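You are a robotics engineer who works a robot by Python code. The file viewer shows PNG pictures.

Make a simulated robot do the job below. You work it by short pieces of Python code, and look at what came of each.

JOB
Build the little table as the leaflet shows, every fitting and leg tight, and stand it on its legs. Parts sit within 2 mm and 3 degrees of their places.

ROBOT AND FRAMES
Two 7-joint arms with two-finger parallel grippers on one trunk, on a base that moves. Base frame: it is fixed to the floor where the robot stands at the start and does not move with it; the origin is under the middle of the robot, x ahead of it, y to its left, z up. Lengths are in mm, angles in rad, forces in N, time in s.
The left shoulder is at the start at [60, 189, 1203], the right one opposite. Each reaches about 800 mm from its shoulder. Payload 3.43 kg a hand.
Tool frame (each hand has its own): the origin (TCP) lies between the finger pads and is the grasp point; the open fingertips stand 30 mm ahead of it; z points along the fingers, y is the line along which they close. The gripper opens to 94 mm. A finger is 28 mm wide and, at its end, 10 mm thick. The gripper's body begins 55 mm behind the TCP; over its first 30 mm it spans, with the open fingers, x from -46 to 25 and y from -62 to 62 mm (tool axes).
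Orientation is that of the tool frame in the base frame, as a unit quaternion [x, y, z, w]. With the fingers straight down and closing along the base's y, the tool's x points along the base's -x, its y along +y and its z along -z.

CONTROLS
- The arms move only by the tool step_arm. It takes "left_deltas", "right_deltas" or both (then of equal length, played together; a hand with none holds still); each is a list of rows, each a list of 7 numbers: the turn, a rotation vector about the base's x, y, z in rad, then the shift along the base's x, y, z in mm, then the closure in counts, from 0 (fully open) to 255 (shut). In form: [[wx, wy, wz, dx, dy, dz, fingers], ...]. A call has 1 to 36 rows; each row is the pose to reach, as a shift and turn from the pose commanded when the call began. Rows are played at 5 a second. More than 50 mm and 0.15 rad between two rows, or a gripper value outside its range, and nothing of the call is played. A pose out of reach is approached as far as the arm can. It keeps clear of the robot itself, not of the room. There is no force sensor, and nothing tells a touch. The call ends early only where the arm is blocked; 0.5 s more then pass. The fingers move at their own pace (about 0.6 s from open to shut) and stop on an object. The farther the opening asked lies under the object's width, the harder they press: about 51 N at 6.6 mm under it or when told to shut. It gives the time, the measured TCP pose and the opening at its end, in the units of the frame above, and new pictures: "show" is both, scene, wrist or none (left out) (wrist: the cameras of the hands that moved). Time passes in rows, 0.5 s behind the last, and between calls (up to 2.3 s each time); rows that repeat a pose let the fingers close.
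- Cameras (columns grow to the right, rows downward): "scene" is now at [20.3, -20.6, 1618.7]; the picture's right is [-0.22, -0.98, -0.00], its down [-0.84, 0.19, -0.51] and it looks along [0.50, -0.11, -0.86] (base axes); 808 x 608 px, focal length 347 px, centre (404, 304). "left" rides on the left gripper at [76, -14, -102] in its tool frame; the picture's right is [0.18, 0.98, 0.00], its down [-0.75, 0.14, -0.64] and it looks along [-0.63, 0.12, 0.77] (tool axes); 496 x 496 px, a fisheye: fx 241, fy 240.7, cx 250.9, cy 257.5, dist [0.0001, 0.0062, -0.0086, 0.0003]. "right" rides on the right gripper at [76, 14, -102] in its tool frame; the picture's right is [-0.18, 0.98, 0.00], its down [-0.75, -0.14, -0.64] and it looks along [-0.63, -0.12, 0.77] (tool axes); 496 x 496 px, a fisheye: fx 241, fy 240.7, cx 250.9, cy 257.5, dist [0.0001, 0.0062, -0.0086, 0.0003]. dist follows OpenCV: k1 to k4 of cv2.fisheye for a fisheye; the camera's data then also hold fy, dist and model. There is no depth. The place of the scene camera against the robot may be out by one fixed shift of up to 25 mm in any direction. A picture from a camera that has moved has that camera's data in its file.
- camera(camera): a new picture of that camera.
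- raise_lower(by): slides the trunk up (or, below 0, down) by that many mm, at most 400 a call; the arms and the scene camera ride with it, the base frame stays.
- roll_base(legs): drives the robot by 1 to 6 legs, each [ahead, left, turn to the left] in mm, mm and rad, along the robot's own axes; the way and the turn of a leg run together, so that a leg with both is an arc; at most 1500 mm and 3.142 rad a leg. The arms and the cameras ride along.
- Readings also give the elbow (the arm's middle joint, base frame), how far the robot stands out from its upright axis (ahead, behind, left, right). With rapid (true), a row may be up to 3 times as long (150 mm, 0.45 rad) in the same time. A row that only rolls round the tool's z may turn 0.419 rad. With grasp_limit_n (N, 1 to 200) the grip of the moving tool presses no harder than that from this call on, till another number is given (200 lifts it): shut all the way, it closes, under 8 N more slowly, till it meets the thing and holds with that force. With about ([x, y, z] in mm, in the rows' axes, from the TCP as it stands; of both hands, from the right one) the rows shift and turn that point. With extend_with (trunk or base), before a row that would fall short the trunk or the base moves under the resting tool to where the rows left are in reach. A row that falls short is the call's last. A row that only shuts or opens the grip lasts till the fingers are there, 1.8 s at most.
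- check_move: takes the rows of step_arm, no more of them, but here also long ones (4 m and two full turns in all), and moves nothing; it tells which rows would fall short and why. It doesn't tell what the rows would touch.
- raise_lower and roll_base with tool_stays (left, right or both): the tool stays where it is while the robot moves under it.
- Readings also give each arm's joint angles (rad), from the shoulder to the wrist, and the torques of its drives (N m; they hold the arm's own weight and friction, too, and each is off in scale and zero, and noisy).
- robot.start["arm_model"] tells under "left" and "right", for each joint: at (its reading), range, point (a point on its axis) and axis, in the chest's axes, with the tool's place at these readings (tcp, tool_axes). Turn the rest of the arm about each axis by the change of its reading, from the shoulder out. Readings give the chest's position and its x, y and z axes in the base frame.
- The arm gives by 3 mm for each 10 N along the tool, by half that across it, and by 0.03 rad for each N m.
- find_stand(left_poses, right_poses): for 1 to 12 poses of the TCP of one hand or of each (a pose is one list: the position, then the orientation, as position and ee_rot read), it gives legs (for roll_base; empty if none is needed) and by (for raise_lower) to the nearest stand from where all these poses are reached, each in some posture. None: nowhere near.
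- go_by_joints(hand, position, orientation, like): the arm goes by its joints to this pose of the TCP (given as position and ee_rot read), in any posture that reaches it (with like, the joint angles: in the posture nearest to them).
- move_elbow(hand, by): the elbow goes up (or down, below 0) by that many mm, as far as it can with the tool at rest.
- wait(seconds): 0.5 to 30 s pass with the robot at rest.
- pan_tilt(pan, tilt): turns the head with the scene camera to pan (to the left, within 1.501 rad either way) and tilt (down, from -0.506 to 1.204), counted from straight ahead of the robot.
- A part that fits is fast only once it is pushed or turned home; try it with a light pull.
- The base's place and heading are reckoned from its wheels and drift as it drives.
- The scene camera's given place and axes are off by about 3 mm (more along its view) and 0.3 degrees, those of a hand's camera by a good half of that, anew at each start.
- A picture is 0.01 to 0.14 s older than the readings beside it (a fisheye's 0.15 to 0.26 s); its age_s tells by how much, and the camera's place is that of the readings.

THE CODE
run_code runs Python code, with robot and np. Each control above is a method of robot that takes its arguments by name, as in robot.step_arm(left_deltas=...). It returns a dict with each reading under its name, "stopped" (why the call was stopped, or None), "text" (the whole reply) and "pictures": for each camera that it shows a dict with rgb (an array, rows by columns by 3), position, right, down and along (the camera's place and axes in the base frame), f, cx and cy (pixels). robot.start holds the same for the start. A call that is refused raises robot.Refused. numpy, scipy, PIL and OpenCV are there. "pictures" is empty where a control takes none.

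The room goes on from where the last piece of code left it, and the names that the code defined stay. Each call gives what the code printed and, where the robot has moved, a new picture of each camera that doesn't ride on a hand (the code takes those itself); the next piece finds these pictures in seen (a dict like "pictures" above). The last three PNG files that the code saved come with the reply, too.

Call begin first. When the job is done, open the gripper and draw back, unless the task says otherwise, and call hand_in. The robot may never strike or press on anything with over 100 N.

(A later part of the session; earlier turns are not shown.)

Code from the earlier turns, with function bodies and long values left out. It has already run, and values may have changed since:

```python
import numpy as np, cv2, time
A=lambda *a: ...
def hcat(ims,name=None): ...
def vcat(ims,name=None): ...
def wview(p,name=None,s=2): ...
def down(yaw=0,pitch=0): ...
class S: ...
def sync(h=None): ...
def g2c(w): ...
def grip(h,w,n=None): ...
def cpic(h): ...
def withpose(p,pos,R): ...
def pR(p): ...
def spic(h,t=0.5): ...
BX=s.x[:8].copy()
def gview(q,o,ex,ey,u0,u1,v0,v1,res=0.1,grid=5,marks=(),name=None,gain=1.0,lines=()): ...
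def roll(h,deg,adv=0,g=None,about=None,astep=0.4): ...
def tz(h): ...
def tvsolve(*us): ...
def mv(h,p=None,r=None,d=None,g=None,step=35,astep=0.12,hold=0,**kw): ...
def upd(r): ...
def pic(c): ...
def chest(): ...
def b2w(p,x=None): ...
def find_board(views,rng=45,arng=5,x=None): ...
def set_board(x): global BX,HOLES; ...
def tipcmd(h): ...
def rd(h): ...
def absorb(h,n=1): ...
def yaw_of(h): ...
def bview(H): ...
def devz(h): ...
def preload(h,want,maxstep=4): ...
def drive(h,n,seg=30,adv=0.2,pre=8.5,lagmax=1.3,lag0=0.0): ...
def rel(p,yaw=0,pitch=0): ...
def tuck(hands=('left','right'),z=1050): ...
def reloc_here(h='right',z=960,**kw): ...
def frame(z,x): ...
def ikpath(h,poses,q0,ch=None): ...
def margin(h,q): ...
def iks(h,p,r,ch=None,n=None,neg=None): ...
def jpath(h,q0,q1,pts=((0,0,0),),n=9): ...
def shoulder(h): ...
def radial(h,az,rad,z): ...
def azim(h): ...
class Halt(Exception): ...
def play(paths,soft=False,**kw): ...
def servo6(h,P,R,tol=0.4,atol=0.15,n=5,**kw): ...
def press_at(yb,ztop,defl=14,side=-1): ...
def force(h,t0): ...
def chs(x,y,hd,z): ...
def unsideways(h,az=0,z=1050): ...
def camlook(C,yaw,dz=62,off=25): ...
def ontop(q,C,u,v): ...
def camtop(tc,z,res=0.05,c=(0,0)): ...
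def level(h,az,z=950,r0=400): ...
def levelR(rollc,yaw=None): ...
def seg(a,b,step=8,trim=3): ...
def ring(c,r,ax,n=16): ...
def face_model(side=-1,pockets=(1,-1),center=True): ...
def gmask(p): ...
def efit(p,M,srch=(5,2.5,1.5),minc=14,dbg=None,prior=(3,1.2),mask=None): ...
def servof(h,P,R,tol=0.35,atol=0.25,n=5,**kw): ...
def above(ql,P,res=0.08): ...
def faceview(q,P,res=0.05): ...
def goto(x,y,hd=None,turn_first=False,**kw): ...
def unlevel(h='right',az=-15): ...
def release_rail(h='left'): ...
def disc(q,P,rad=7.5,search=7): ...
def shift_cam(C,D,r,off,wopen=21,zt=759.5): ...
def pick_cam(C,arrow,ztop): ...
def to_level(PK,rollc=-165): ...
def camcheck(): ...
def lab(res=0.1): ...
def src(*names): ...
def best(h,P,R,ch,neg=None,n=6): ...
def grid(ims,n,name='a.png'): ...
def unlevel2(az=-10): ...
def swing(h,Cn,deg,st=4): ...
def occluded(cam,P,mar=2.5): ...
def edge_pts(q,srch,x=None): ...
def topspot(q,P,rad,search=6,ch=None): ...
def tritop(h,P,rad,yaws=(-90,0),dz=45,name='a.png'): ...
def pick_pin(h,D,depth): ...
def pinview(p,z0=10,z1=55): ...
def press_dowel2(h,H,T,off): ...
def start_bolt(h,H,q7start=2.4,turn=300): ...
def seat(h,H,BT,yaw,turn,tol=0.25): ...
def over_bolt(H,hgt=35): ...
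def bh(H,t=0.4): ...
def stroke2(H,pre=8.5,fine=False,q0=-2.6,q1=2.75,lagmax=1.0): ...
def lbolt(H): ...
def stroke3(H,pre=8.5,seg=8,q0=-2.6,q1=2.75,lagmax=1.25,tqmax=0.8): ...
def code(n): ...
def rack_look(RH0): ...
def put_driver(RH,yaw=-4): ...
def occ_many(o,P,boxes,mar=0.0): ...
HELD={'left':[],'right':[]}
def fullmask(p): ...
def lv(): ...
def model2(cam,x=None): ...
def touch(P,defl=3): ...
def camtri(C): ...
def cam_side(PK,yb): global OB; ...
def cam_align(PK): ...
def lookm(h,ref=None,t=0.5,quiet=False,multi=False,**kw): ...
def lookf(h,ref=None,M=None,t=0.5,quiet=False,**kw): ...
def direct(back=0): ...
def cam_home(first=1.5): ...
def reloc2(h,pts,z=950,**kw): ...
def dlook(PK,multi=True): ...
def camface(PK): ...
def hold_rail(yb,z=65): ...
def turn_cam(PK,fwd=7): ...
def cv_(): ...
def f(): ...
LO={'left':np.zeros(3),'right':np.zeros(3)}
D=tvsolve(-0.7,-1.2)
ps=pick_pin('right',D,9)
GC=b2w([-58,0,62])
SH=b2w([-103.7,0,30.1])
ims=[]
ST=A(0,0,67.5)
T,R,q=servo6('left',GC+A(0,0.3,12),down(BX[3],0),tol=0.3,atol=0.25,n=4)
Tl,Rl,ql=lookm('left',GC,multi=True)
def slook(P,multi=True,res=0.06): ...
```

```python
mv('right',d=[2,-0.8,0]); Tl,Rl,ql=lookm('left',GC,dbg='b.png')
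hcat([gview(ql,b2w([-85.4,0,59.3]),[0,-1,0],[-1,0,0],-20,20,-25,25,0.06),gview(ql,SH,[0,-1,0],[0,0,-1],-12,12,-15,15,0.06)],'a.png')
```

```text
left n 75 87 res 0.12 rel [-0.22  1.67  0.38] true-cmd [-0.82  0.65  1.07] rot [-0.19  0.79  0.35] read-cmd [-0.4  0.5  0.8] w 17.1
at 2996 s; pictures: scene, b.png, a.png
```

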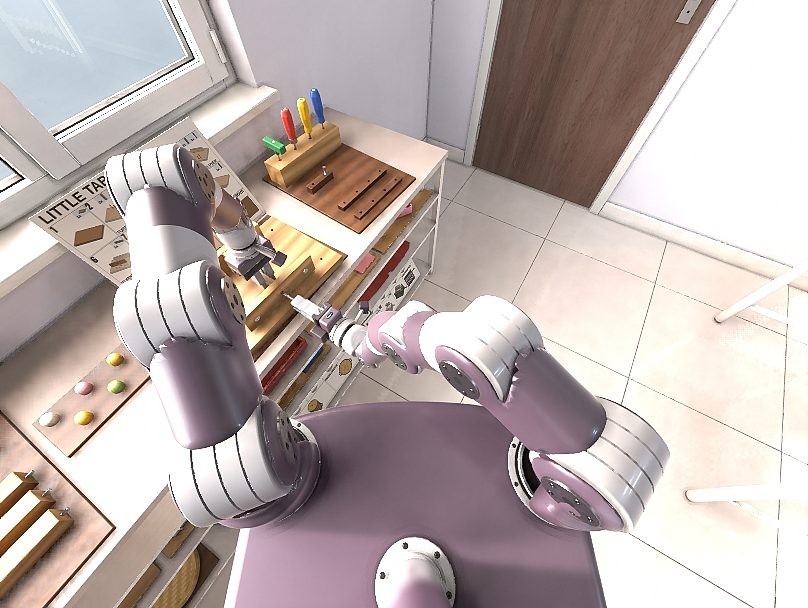

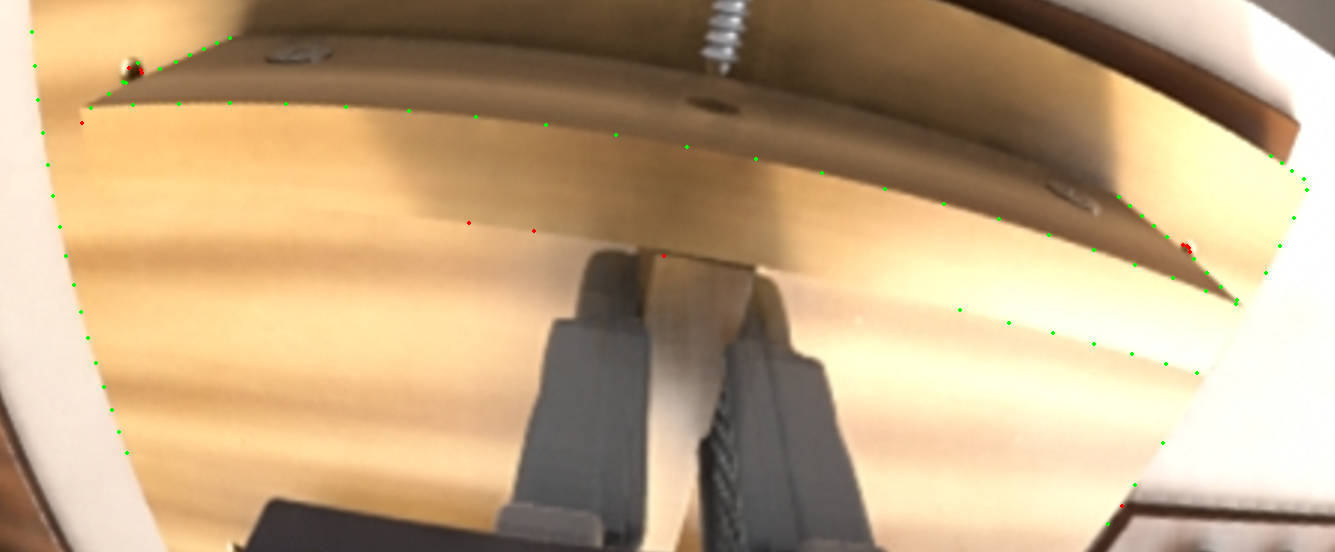

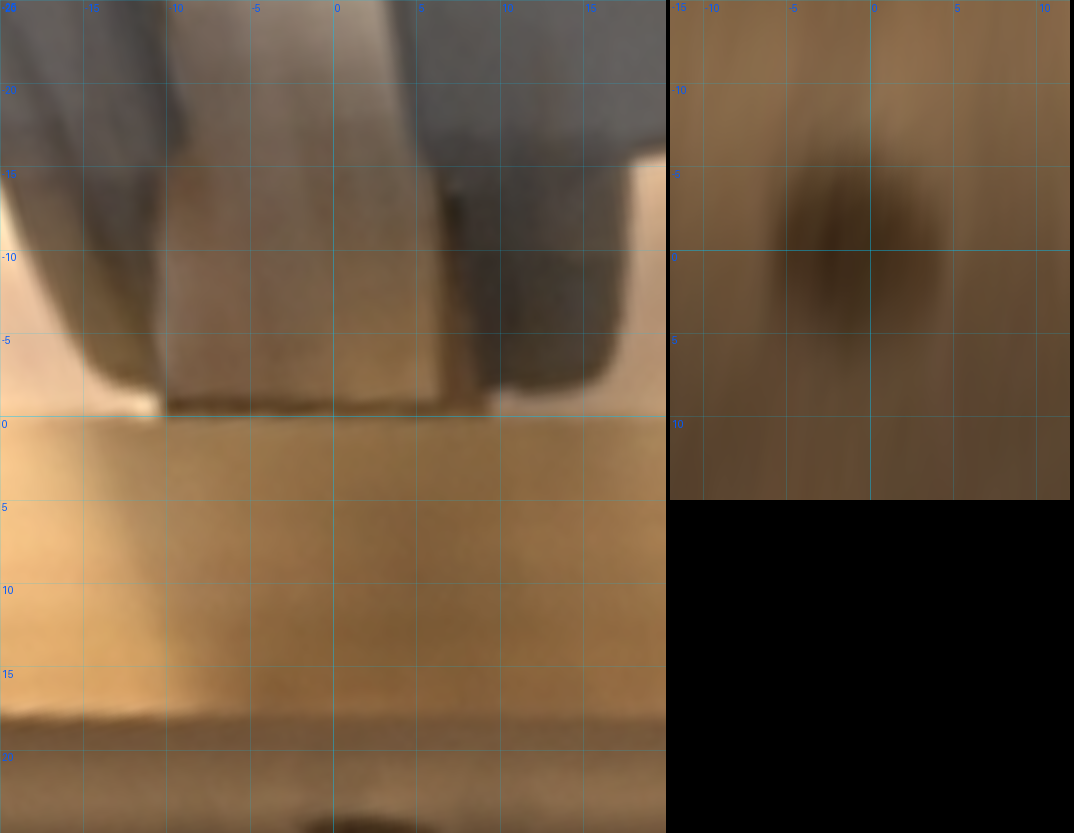

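```python
mv('left',d=[0,-1.3,0.4],step=1); Tl,Rl,ql=lookm('left',GC)
i0=hcat([gview(ql,b2w([-85.4,0,59.3]),[0,-1,0],[-1,0,0],-16,16,-10,10,0.06),gview(ql,SH,[0,-1,0],[0,0,-1],-12,12,-10,10,0.06)])
ims=[]; d0=devz('right')
for dx in(9,8,6,3,3,3):
    mv('right',d=[dx,0,0],step=2.5); upd(robot.wait(seconds=0.5)); p=cpic('left'); q_=withpose(p,ql['position'],pR(ql)); ims.append(gview(q_,SH,[0,-1,0],[-1,0,0],-12,12,-5,55,0.1)); print(dx,rd('right'))
    if devz('right')-d0>2.2: break
vcat([i0,hcat(ims)],'a.png')
```

```text
left n 75 87 res 0.14 rel [-0.43 -0.25  0.37] true-cmd [-1.03  0.03  0.66] rot [-0.16  0.86  0.34] read-cmd [ 0.4 -0.5  1.1] w 17.1
9 dev(tool) [-0.3  1.5 -0.3] tq7 0.04 lag -0.1 q7 -1.51
8 dev(tool) [-1.1  1.7 -5.7] tq7 0.09 lag -0.0 q7 -1.51
at 3000 s; pictures: scene, a.png
```

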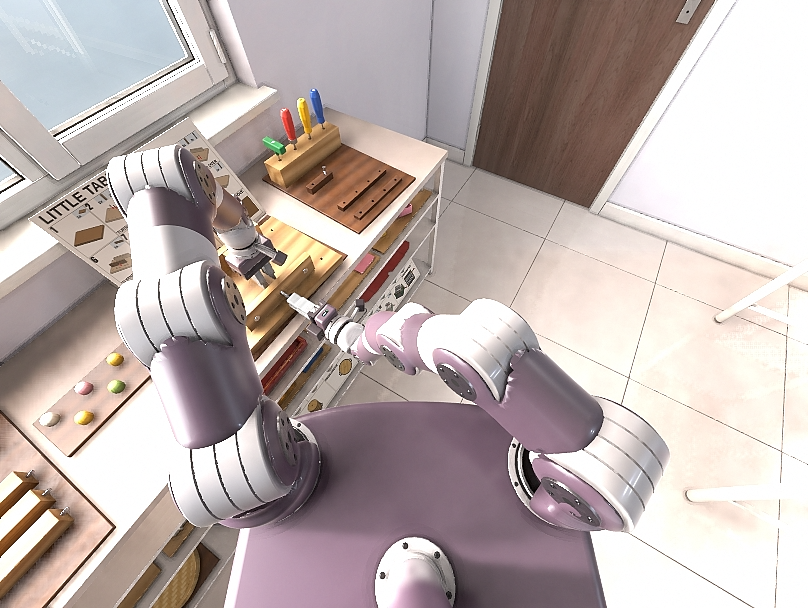

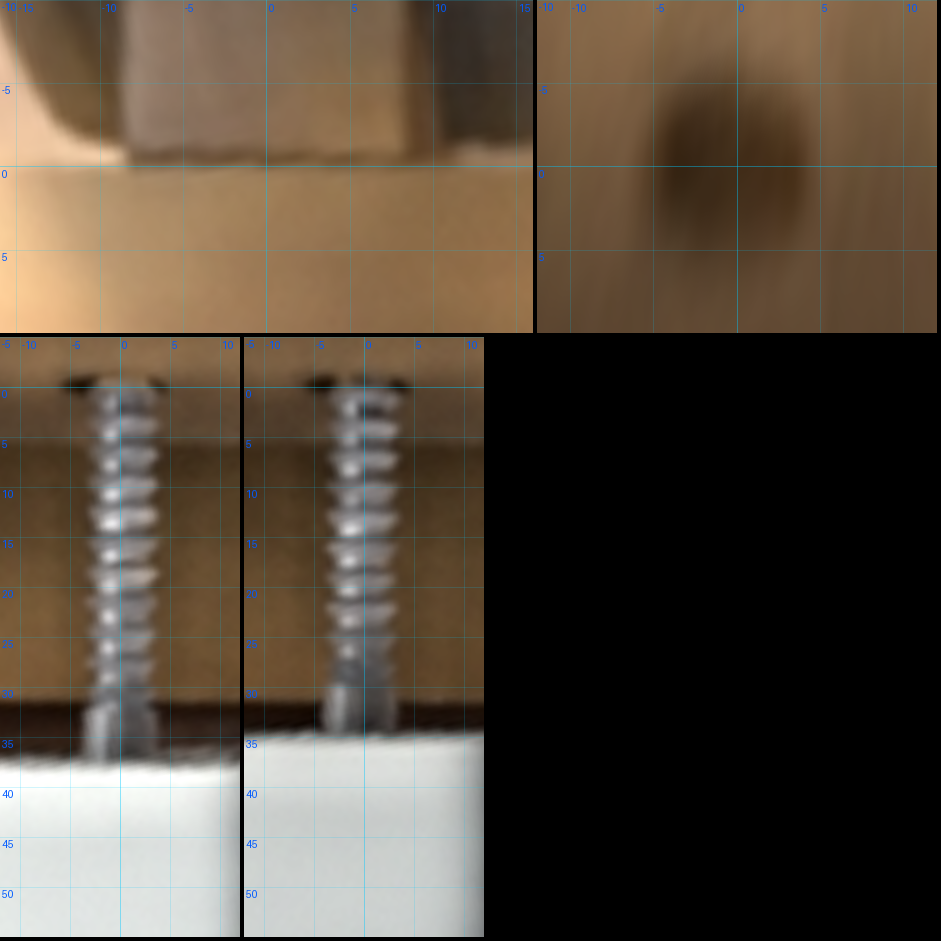

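```python
mv('right',d=[-2.5,0,0],step=2); P0=S.cp['right'].copy()
def xview(res=0.1): 
    upd(robot.wait(seconds=0.5)); p=cpic('left'); return gview(withpose(p,ql['position'],pR(ql)),SH,[0,-1,0],[-1,0,0],-12,12,-5,55,res)
ims=[]
for dy,dz in((0.8,0),(0.6,0.8),(0.6,-0.8),(0,-1.2),(0,1.2),(-0.7,0)):
    mv('right',P0+A(0,dy,dz),step=1); ims.append(xview()); print(dy,dz,rd('right'))
    if devz('right')-d0<1: break
hcat(ims,'a.png')
```

```text
0.8 0 dev(tool) [-2.5  2.2  0.6] tq7 0.03 lag -0.2 q7 -1.51
at 3002 s; pictures: scene, a.png
```

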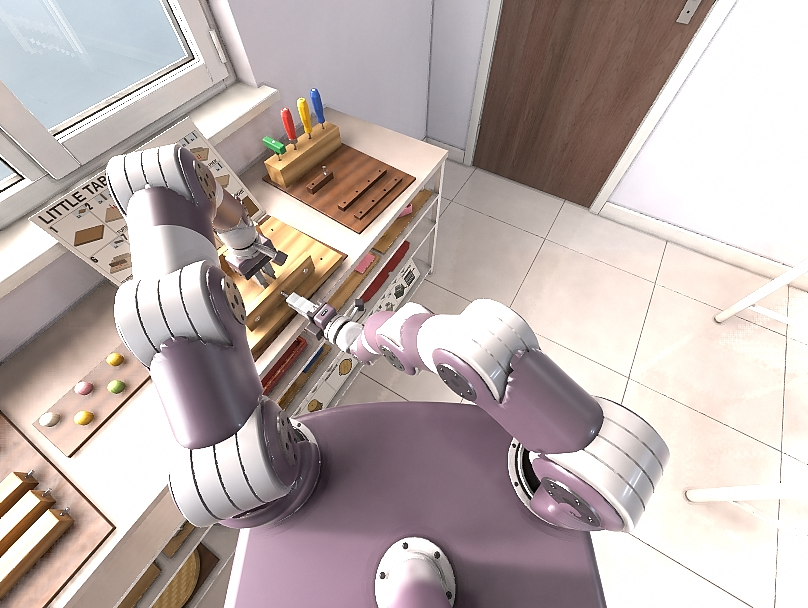

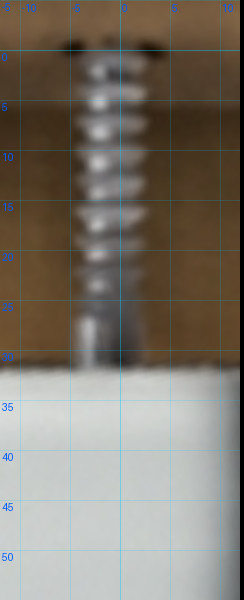

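```python
ims=[]
for dx in(4,4,3,3,3,3):
    mv('right',d=[dx,0,0],step=2); ims.append(xview()); print(dx,rd('right'))
    if devz('right')-d0>2.2: break
hcat(ims,'a.png')
```

```text
4 dev(tool) [-0.7  0.7 -0.5] tq7 0.07 lag -0.1 q7 -1.50
4 dev(tool) [-1.6  3.1  0.2] tq7 0.06 lag -0.1 q7 -1.50
3 dev(tool) [-0.7  2.9 -1.6] tq7 0.07 lag -0.1 q7 -1.50
3 dev(tool) [-1.   1.9 -2.9] tq7 0.04 lag -0.1 q7 -1.50
3 dev(tool) [-1.9  2.6 -5.9] tq7 0.06 lag 0.0 q7 -1.50
at 3008 s; pictures: scene, a.png
```

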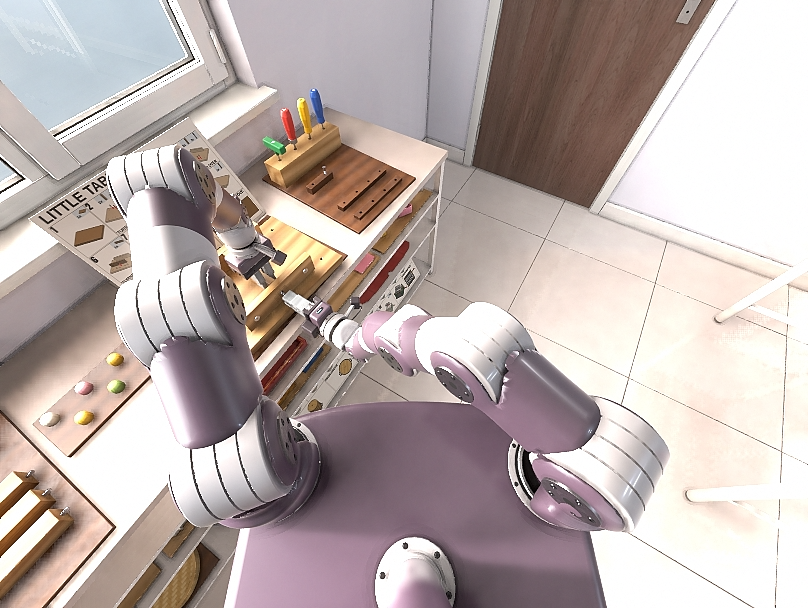

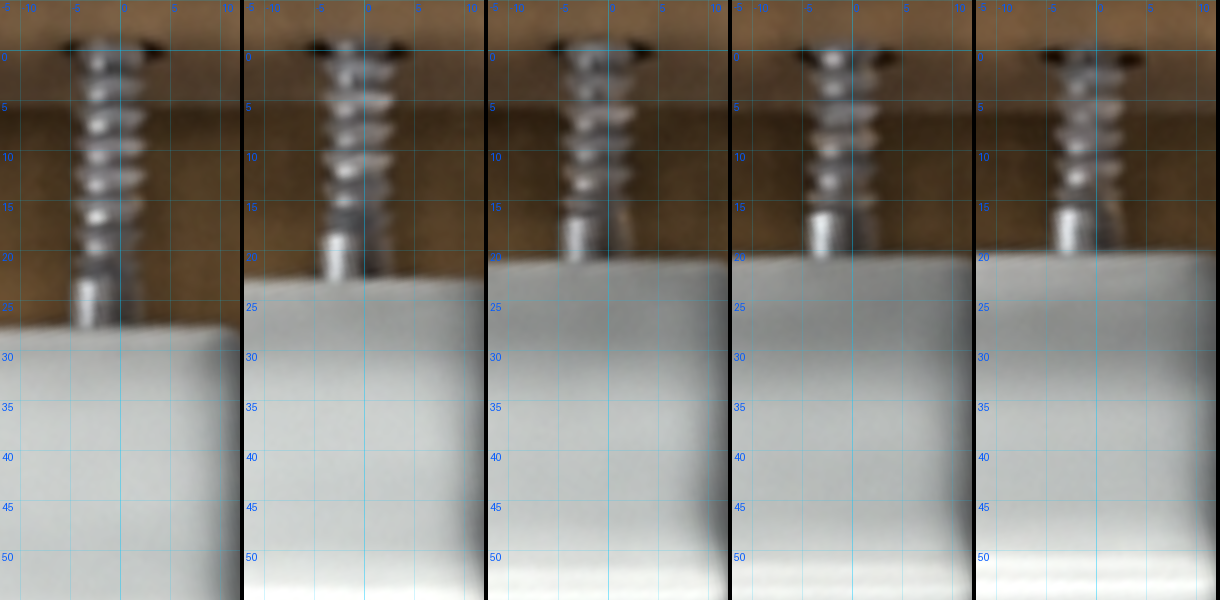

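```python
import inspect, linecache
import re
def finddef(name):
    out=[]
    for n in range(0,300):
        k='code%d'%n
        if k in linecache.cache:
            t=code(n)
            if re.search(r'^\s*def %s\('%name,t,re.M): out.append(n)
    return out
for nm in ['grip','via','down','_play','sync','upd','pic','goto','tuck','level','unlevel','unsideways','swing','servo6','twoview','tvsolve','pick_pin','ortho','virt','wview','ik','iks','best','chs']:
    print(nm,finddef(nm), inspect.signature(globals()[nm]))
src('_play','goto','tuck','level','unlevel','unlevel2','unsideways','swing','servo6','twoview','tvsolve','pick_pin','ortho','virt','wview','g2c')
```

```text
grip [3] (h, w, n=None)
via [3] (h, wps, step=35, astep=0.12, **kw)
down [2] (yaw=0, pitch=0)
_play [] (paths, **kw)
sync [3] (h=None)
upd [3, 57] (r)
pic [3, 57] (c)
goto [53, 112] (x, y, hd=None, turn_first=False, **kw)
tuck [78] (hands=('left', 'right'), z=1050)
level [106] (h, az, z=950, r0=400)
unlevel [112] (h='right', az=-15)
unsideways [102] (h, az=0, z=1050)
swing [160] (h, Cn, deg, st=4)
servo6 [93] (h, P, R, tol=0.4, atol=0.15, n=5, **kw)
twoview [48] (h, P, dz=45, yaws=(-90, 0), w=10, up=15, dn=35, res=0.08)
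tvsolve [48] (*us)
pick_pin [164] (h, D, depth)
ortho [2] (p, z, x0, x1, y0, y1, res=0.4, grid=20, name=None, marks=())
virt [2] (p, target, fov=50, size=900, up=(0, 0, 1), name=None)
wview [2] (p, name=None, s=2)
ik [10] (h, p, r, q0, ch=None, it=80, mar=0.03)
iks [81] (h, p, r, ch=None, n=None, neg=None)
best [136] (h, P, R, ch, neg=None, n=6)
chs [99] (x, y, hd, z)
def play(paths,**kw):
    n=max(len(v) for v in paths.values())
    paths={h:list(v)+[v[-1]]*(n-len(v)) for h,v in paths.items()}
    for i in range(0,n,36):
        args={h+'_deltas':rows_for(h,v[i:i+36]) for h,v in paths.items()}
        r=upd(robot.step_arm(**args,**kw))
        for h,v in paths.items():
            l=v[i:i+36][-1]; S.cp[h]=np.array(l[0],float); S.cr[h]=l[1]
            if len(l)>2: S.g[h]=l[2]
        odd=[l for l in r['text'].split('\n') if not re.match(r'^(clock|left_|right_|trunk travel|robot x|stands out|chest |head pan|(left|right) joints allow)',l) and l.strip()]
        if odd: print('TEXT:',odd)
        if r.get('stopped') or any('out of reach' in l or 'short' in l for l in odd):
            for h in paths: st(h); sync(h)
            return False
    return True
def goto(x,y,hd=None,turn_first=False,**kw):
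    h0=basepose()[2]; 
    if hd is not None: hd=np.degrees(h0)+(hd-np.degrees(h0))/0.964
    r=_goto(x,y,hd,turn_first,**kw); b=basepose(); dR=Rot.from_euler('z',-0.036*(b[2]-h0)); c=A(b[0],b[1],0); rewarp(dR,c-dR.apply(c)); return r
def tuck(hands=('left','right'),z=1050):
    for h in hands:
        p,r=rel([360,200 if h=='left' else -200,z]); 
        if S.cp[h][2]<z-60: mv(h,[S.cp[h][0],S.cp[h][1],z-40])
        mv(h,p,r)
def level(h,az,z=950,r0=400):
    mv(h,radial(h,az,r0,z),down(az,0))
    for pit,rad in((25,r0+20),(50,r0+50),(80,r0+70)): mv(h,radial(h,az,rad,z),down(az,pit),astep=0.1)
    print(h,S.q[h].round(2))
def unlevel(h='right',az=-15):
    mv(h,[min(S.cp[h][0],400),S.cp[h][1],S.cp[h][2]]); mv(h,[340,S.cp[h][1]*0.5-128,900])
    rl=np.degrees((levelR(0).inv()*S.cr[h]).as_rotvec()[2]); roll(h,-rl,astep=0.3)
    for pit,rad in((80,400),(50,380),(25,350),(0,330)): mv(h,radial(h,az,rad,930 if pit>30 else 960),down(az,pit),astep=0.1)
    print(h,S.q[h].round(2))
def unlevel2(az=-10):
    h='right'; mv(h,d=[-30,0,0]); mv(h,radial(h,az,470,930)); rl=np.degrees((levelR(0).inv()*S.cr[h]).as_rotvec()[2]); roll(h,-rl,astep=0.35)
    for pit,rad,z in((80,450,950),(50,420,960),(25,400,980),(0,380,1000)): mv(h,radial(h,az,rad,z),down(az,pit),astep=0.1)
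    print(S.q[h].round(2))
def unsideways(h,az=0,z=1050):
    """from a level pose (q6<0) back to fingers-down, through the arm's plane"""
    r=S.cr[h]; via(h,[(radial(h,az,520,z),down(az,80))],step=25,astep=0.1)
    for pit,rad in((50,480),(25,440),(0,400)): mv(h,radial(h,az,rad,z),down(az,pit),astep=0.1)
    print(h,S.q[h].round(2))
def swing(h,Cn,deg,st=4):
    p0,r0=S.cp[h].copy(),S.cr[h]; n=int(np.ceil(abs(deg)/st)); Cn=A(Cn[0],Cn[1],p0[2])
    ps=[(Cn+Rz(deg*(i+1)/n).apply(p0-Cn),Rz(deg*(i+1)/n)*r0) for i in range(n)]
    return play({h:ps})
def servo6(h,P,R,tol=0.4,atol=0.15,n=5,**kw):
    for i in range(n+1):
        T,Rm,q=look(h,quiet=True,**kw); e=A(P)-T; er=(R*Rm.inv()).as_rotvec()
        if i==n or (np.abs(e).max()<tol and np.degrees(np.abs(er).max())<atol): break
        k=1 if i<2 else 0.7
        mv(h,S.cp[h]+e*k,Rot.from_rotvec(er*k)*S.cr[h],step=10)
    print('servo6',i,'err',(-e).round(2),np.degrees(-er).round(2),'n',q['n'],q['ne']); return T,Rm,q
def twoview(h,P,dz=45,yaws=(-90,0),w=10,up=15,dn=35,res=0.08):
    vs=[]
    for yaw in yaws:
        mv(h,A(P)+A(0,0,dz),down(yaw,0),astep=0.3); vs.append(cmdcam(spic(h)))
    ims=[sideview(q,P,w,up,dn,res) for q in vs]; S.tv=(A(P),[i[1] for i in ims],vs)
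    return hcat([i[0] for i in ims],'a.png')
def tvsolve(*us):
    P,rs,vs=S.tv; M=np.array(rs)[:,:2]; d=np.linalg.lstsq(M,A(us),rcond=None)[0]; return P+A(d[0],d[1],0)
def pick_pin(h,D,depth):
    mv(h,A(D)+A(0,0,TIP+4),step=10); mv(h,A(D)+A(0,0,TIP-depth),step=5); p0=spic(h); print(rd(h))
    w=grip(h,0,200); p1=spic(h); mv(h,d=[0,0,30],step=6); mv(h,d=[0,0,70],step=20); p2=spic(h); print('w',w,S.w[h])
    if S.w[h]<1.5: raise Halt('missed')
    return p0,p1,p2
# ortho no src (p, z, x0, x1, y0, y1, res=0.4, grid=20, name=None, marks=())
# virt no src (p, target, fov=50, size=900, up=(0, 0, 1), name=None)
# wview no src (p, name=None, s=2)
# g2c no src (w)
at 3008 s; pictures: none, as the robot has not moved
```

```python
upd(robot.wait(seconds=0.5)); print(rd('right'),S.w)
ims=[xview()]
for i in range(6):
    roll('right',40,0.33,astep=0.14); print(rd('right'),S.w['right'])
    if i in(2,5): ims.append(xview())
    if tz('right')<-2: break
hcat(ims,'a.png')
```

```text
dev(tool) [-1.9  2.6 -5.5] tq7 0.04 lag 0.0 q7 -1.50 {'left': 17.1, 'right': 8.7}
dev(tool) [ 0.3  3.  -4.6] tq7 0.13 lag -0.2 q7 -0.81 8.7
dev(tool) [ 3.1  1.7 -3.7] tq7 0.25 lag -0.4 q7 -0.11 8.4
dev(tool) [ 3.6 -1.1 -2.8] tq7 0.23 lag -0.1 q7 0.59 8.5
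dev(tool) [ 3.4 -1.7 -2.6] tq7 0.28 lag -0.4 q7 1.28 8.6
dev(tool) [ 1.5 -3.1 -2.4] tq7 0.20 lag -0.1 q7 1.98 8.4
dev(tool) [-0.5 -3.1 -1.9] tq7 0.19 lag -0.2 q7 2.67 8.4
at 3018 s; pictures: scene, a.png
```

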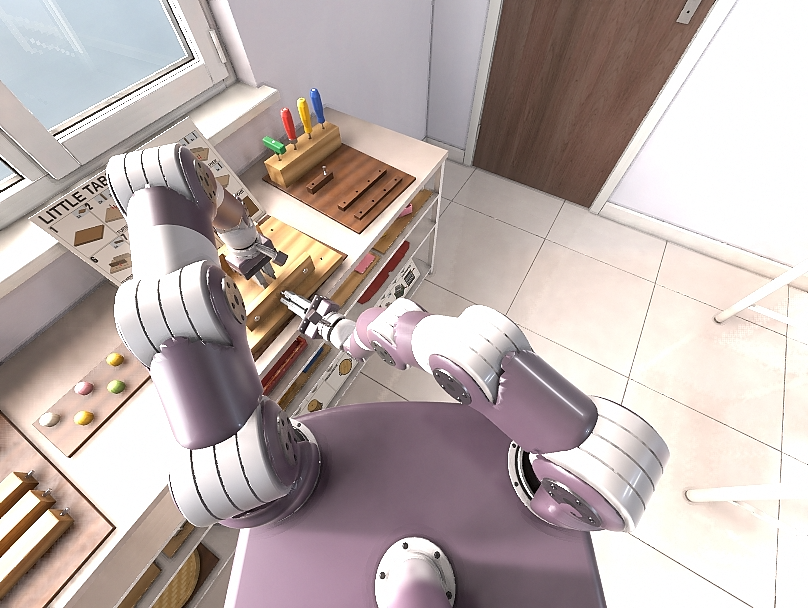

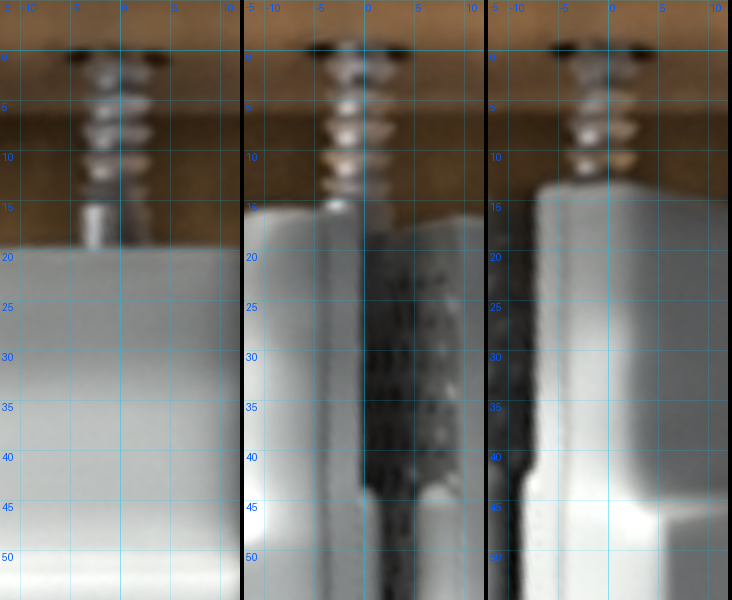

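```python
ims=[xview()]
for dx in(-2,-2,-2):
    mv('right',d=[dx,0,0],step=1); ims.append(xview()); print(rd('right'),S.w['right'])
mv('right',d=[4.5,0,0],step=1.5); ims.append(xview()); print(rd('right'),S.w['right'])
hcat(ims,'a.png')
```

```text
dev(tool) [-1.4 -2.  -1.8] tq7 0.18 lag -0.1 q7 2.68 7.9
dev(tool) [-1.1 -1.9  0.1] tq7 0.20 lag -0.1 q7 2.68 7.9
dev(tool) [-0.3 -2.3  3.9] tq7 0.14 lag 0.0 q7 2.68 7.8
dev(tool) [-0.3 -2.6 -0.6] tq7 0.13 lag -0.1 q7 2.68 7.8
at 3023 s; pictures: scene, a.png
```

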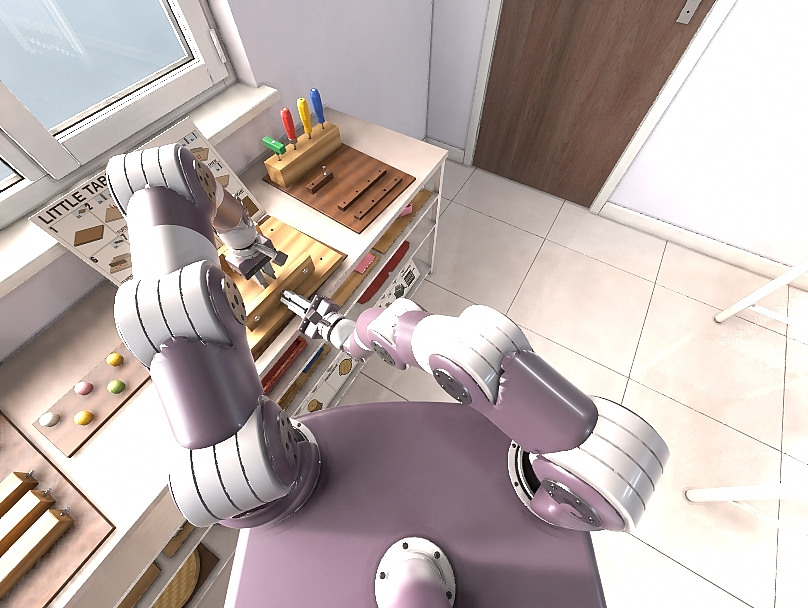

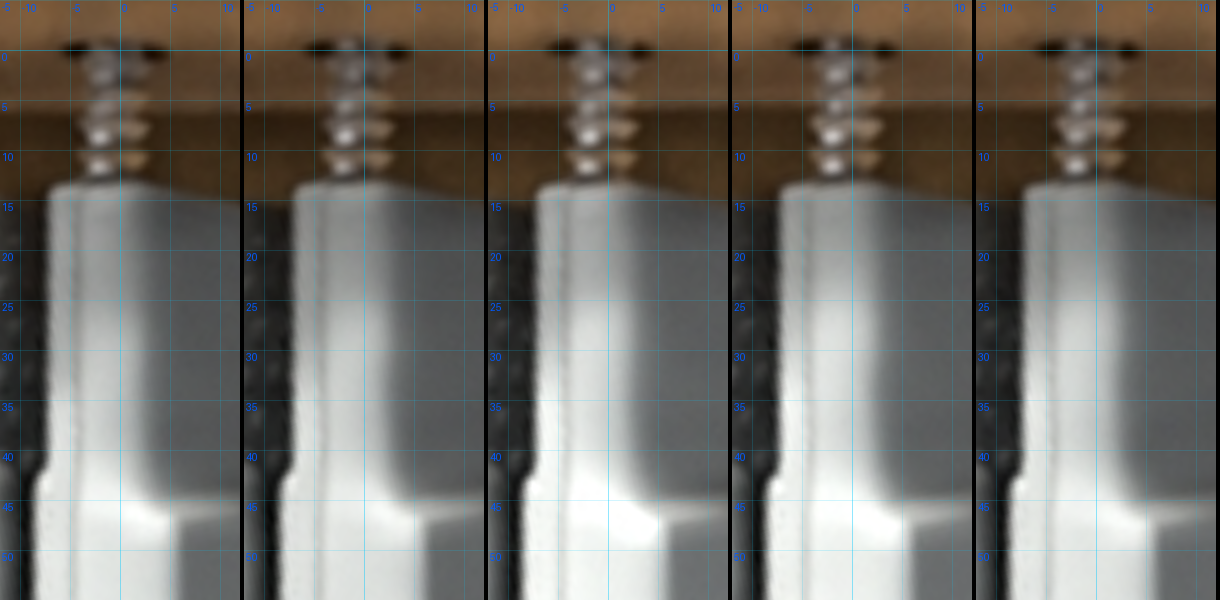

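```python
P1=S.cp['right'].copy(); grip('right',24); HELD['right']=[]; mv('right',d=[-22,0,0],step=8); i0=xview(0.07); print(rd('right'))
roll('right',np.degrees(-2.7-S.q['right'][6]),astep=0.35); i1=xview(0.07); print(rd('right'),np.degrees((levelR(0).inv()*S.cr['right']).as_rotvec()))
hcat([i0,i1],'a.png'); print(P1-SH)
```

```text
dev(tool) [-0.5 -1.4 -0.4] tq7 0.07 lag -0.1 q7 2.67
dev(tool) [-1.6 -0.2 -0.5] tq7 0.10 lag 0.2 q7 -2.68 [  -0.      -0.    -157.678]
[-43.019   0.279  -1.5  ]
at 3029 s; pictures: scene, a.png
```

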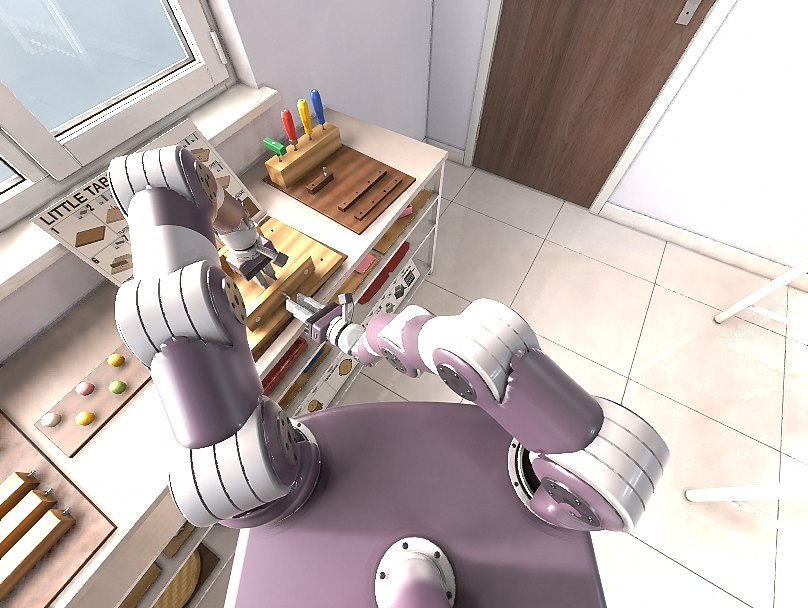

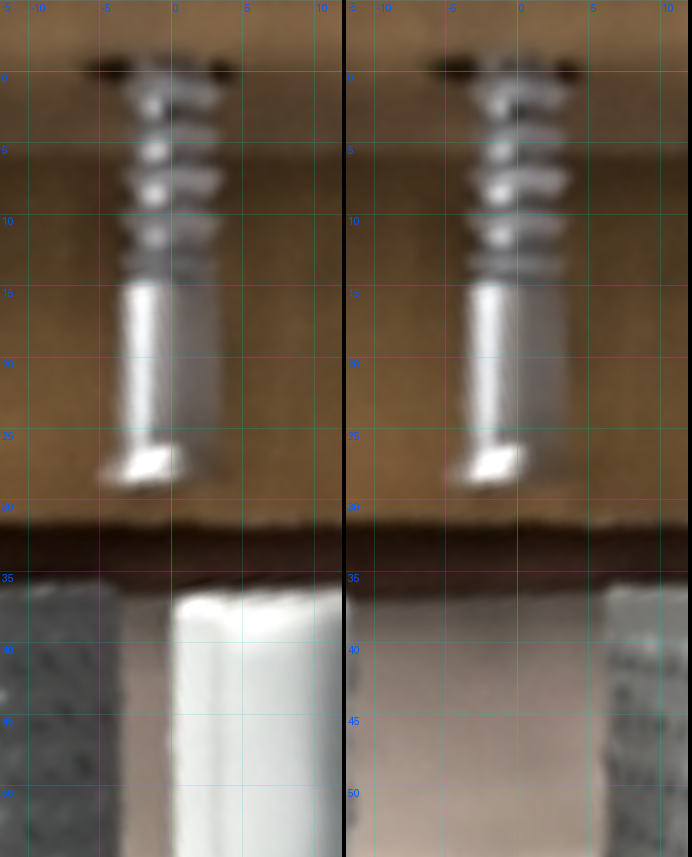

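```python
YZ=P1.copy(); head=29.0
def fstroke(head,dep=13,tqmax=0.55):
    h='right'; P=YZ.copy(); P[0]=SH[0]-29-max(3.0,head-dep)
    mv(h,P,step=8); w=grip(h,0,200); log=[]
    while S.q[h][6]<2.6:
        sg=min(62,np.degrees(2.7-S.q[h][6])); roll(h,sg,sg/120 if head-dep>5 else 0,astep=0.2); log.append((round(tz(h),1),round(S.tq[h][6],2),round(devz(h),1),S.w[h]))
        if tz(h)<-1.3 or S.tq[h][6]>tqmax: break
    print(w,log); grip(h,24); mv(h,[SH[0]-29-head-5,YZ[1],YZ[2]],step=10); roll(h,np.degrees(-2.7-S.q[h][6]),astep=0.4)
    return xview(0.07)
ims=[]
for k in range(3):
    ims.append(fstroke(head)); head-=2.5
hcat(ims,'a.png')
```

```text
8.1 [(0.2, 0.13, 0.9, 8.2), (-0.1, 0.17, 0.2, 8.2), (0.1, 0.2, 1.5, 8.4), (0.0, 0.27, 1.5, 8.4), (-0.1, 0.23, 1.6, 8.3)]
8.7 [(-0.3, 0.22, 0.2, 8.7), (0.1, 0.24, -0.0, 8.7), (0.0, 0.24, 1.3, 8.7), (0.2, 0.27, 1.1, 8.7), (0.0, 0.25, 1.2, 8.7)]
8.1 [(0.1, 0.14, 1.7, 7.7), (0.1, 0.17, 1.5, 7.8), (0.2, 0.21, -0.4, 8.2), (0.1, 0.27, -0.3, 8.5), (-0.1, 0.15, 0.3, 8.4)]
at 3075 s; pictures: scene, a.png
```

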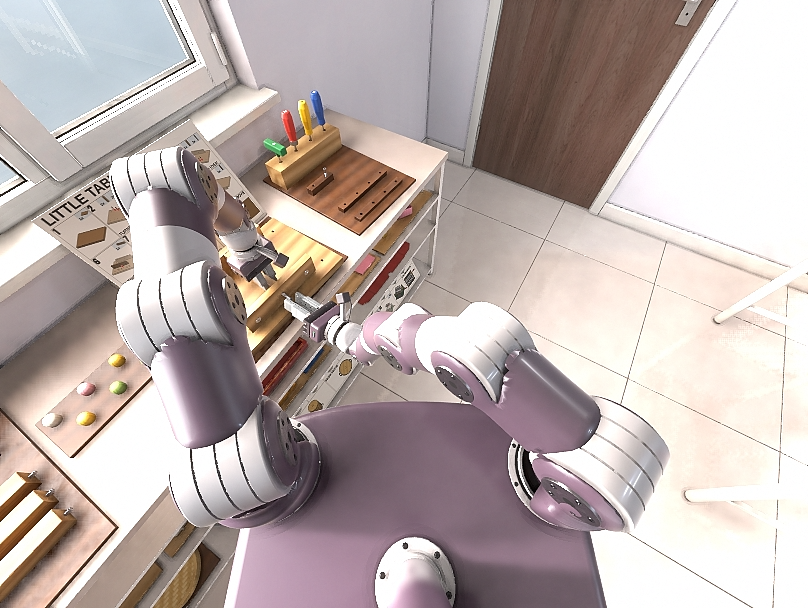

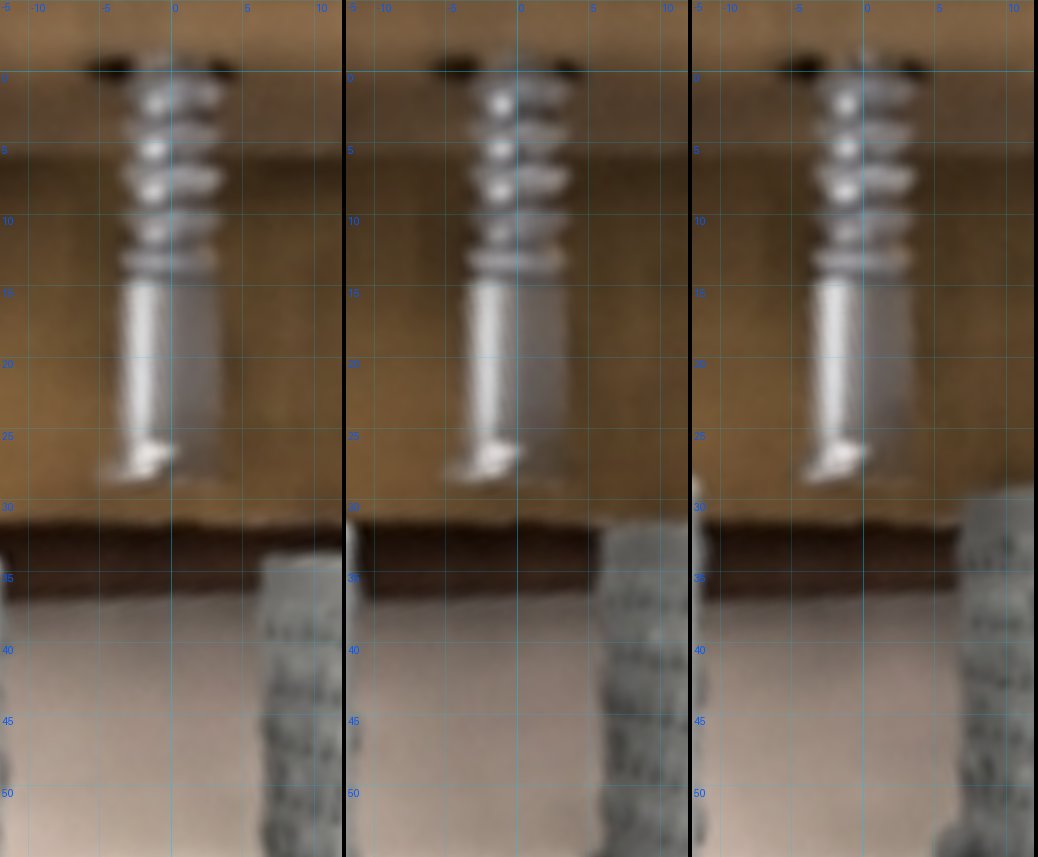

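```python
mv('right',d=[-25,0,0]); grip('left',45); mv('left',d=[0,0,45],step=10); Tl,Rl,ql=lookm('left',GC,multi=True,dbg='b.png')
gview(ql,b2w([0,0,59.3]),[0,-1,0],[-1,0,0],-25,25,-110,140,0.2,10).save('a.png')
mv('left',d=[0,0,90]); unlevel2(); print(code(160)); 
```

```text
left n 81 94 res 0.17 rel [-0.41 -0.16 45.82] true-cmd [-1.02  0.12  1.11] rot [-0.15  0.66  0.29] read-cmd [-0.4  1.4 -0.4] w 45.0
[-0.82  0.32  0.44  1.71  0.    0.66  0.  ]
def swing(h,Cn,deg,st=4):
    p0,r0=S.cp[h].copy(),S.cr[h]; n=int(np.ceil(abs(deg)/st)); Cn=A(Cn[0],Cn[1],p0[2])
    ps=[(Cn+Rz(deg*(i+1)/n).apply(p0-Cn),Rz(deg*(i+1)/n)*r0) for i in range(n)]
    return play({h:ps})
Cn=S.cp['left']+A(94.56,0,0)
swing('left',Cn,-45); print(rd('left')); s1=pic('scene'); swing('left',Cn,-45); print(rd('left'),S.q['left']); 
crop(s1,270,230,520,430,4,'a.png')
at 3089 s; pictures: scene, b.png, a.png
```

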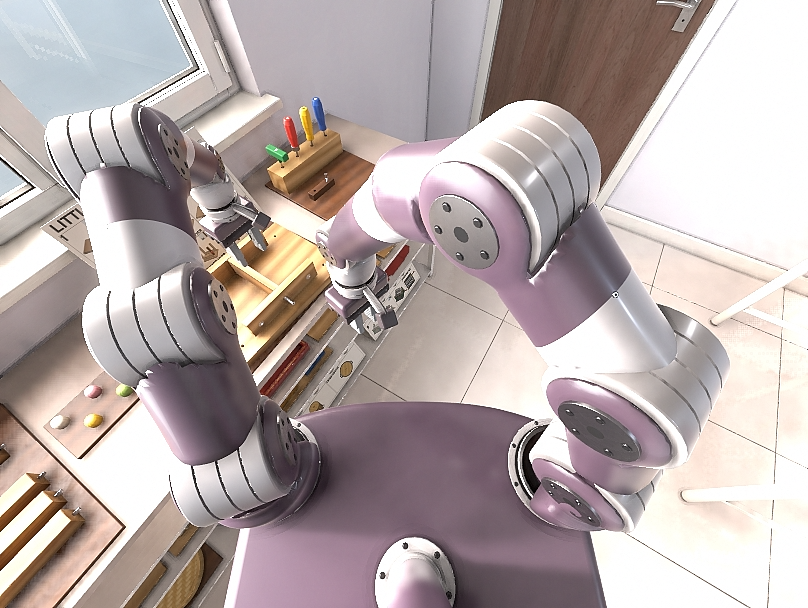

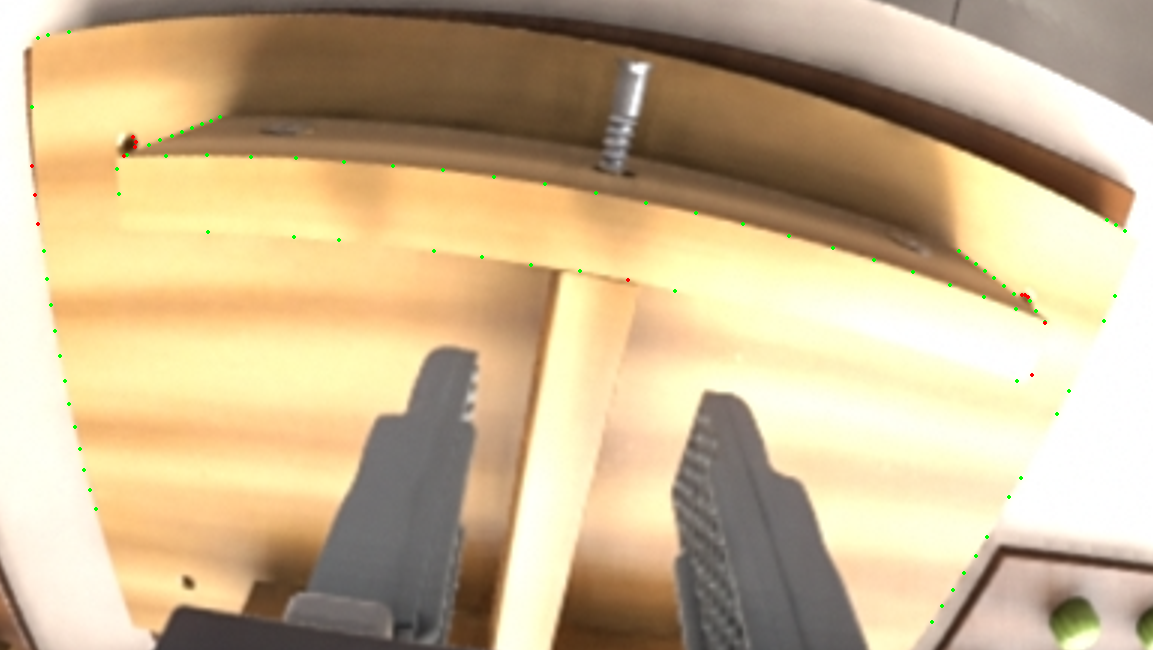

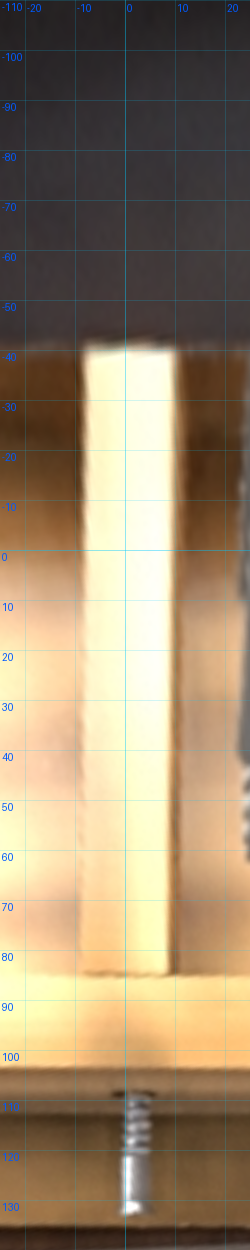

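```python
def to_rot_stand():
    upd(robot.raise_lower(by=1190-chest()[0][2])); sync(); tuck()
    goto(60,-300,0); goto(100,-300,0); LO['left']=np.zeros(3); LO['right']=np.zeros(3)
    return reloc_here('left',980)
def grip_rail(yb=-33):
    G=b2w([-94.56,yb,62])
    mv('left',G+A(0,0,80),down(0,0),g=g2c(45)); roll('left',-90,astep=0.3); mv('left',G+A(0,0,38),down(90+BX[3],0)); print(S.q['left'])
    T,R,q=lookm('left',G,multi=True); return G,T,q
vs=to_rot_stand(); mv('right',d=[-30,-90,0])
G,T,q=grip_rail(); wview(q,'a.png',1.5)
```

```text
base [  62.95  -296.559    0.063] chest [-55.2, -300.1, 1185.5]
base [ 100.453 -303.416   -0.001] chest [-20.8, -315.1, 1186.6]
coarse [ 1.01  0.   -7.   -0.75]
[[ 0.61  2.84 -1.48 -0.08  3.   51.  ]
 [ 1.54 -0.24 -0.78 -0.11  2.   47.  ]]
drift [ 1.07 -5.7  -1.13 -0.84] base [ 100.143 -304.749    0.015]
[-0.485  0.665  0.572  1.632  0.007  0.278  2.035]
left n 79 90 res 0.17 rel [ 0.76 -0.29 40.16] true-cmd [ 0.76 -0.29  2.16] rot [0.11 0.61 0.35] read-cmd [-0.4  0.5  1.7] w 45.0
at 3111 s; pictures: scene, a.png
```

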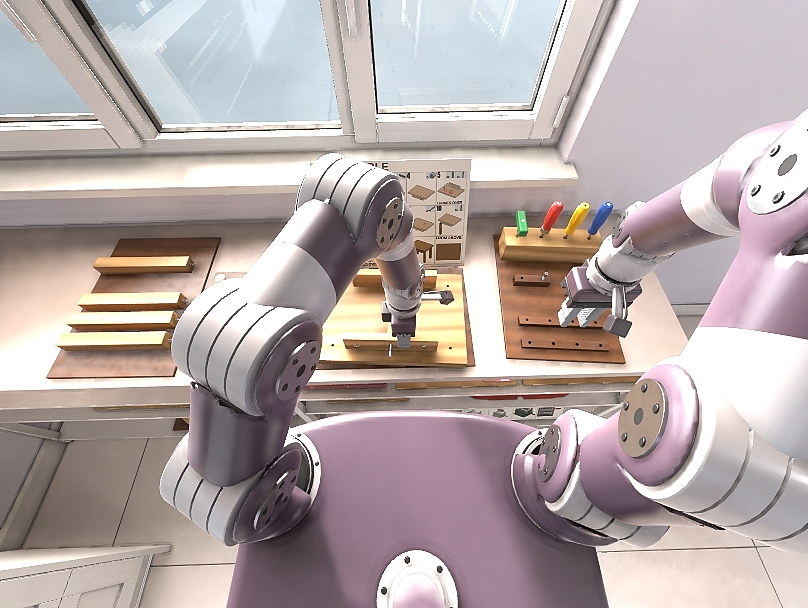

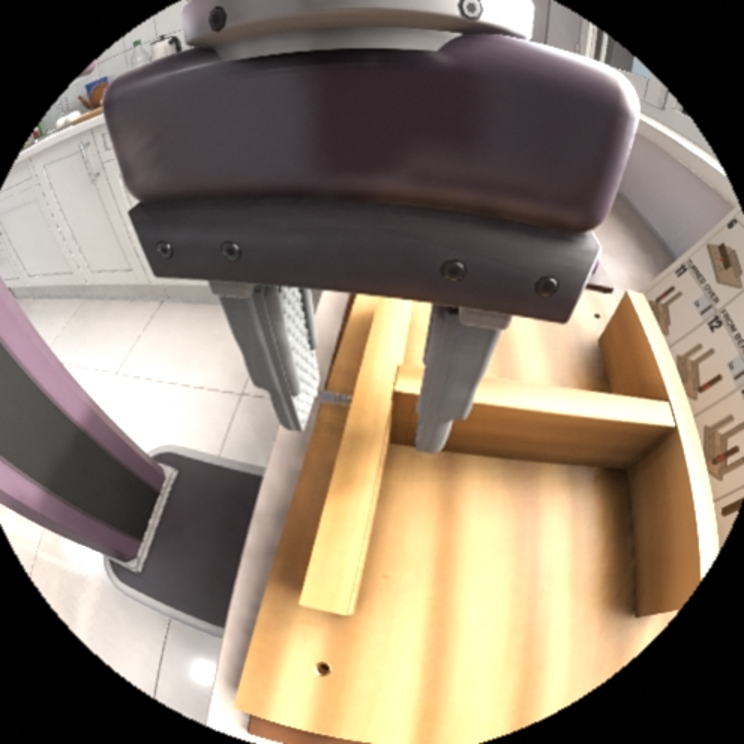

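```python
def turn_board(G,T,yb=-33):
    e=G-T; e[2]=0; mv('left',d=e); mv('left',d=[0,0,G[2]-T[2]],step=10); print(grip('left',0,200))
    mv('left',d=[-60,0,0],step=6); print(rd('left'))
    Cn=S.cp['left']+A(94.56,-yb,0)
    swing('left',Cn,-90); print(rd('left')); s1=pic('scene')
    swing('left',Cn,-91.8); print(rd('left'),S.q['left']); swing('left',Cn,1.8,1); print(rd('left'))
    mv('left',d=[58,0,0],step=6); print(rd('left'),S.q['left']); mv('left',d=[-1,0,0]); grip('left',45); mv('left',d=[0,0,60],step=15); mv('left',d=[-60,0,70])
    vs=[]
    for P,r in ((A(560,-274,980),down(0,0)),(A(530,-234,980),down(0,5))):
        mv('left',P,r); vs.append(spic('left'))
    x=BX.copy(); x[0]-=3; x=find_board(vs,rng=20,arng=4,x=x); set_board(x); wview(vs[0],'a.png',1.5); return vs
vs=turn_board(G,T); print(BX)
```

```text
17.5
dev(tool) [-0.4 -4.1 -3.3] tq7 0.02 lag 0.3 q7 2.12
dev(tool) [ 1.7  0.9 -4.9] tq7 -1.85 lag -2.4 q7 0.14
dev(tool) [ 2.6 -0.1 -2.7] tq7 -2.07 lag -2.9 q7 -1.33 [-0.236  0.92   0.616  1.009 -0.005  0.6   -1.332]
dev(tool) [-0.3  1.1 -2.7] tq7 -1.57 lag -1.7 q7 -1.32
dev(tool) [ 1.4 -5.3 -2.6] tq7 0.36 lag 0.7 q7 -1.39 [-0.206  1.15   0.429  0.775  0.     0.792 -1.393]
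coarse [ 1.64 -5.    1.   -0.5 ]
[[-0.46 -0.38  0.06  0.04  3.   63.  ]
 [ 0.98 -0.33  0.8   0.05  3.   58.  ]]
board [ 569.52 -248.71  775.02   -0.7 ]
[ 569.52  -248.708  775.02    -0.699   94.558   41.807   84.657  149.075]
at 3138 s; pictures: scene, a.png
```

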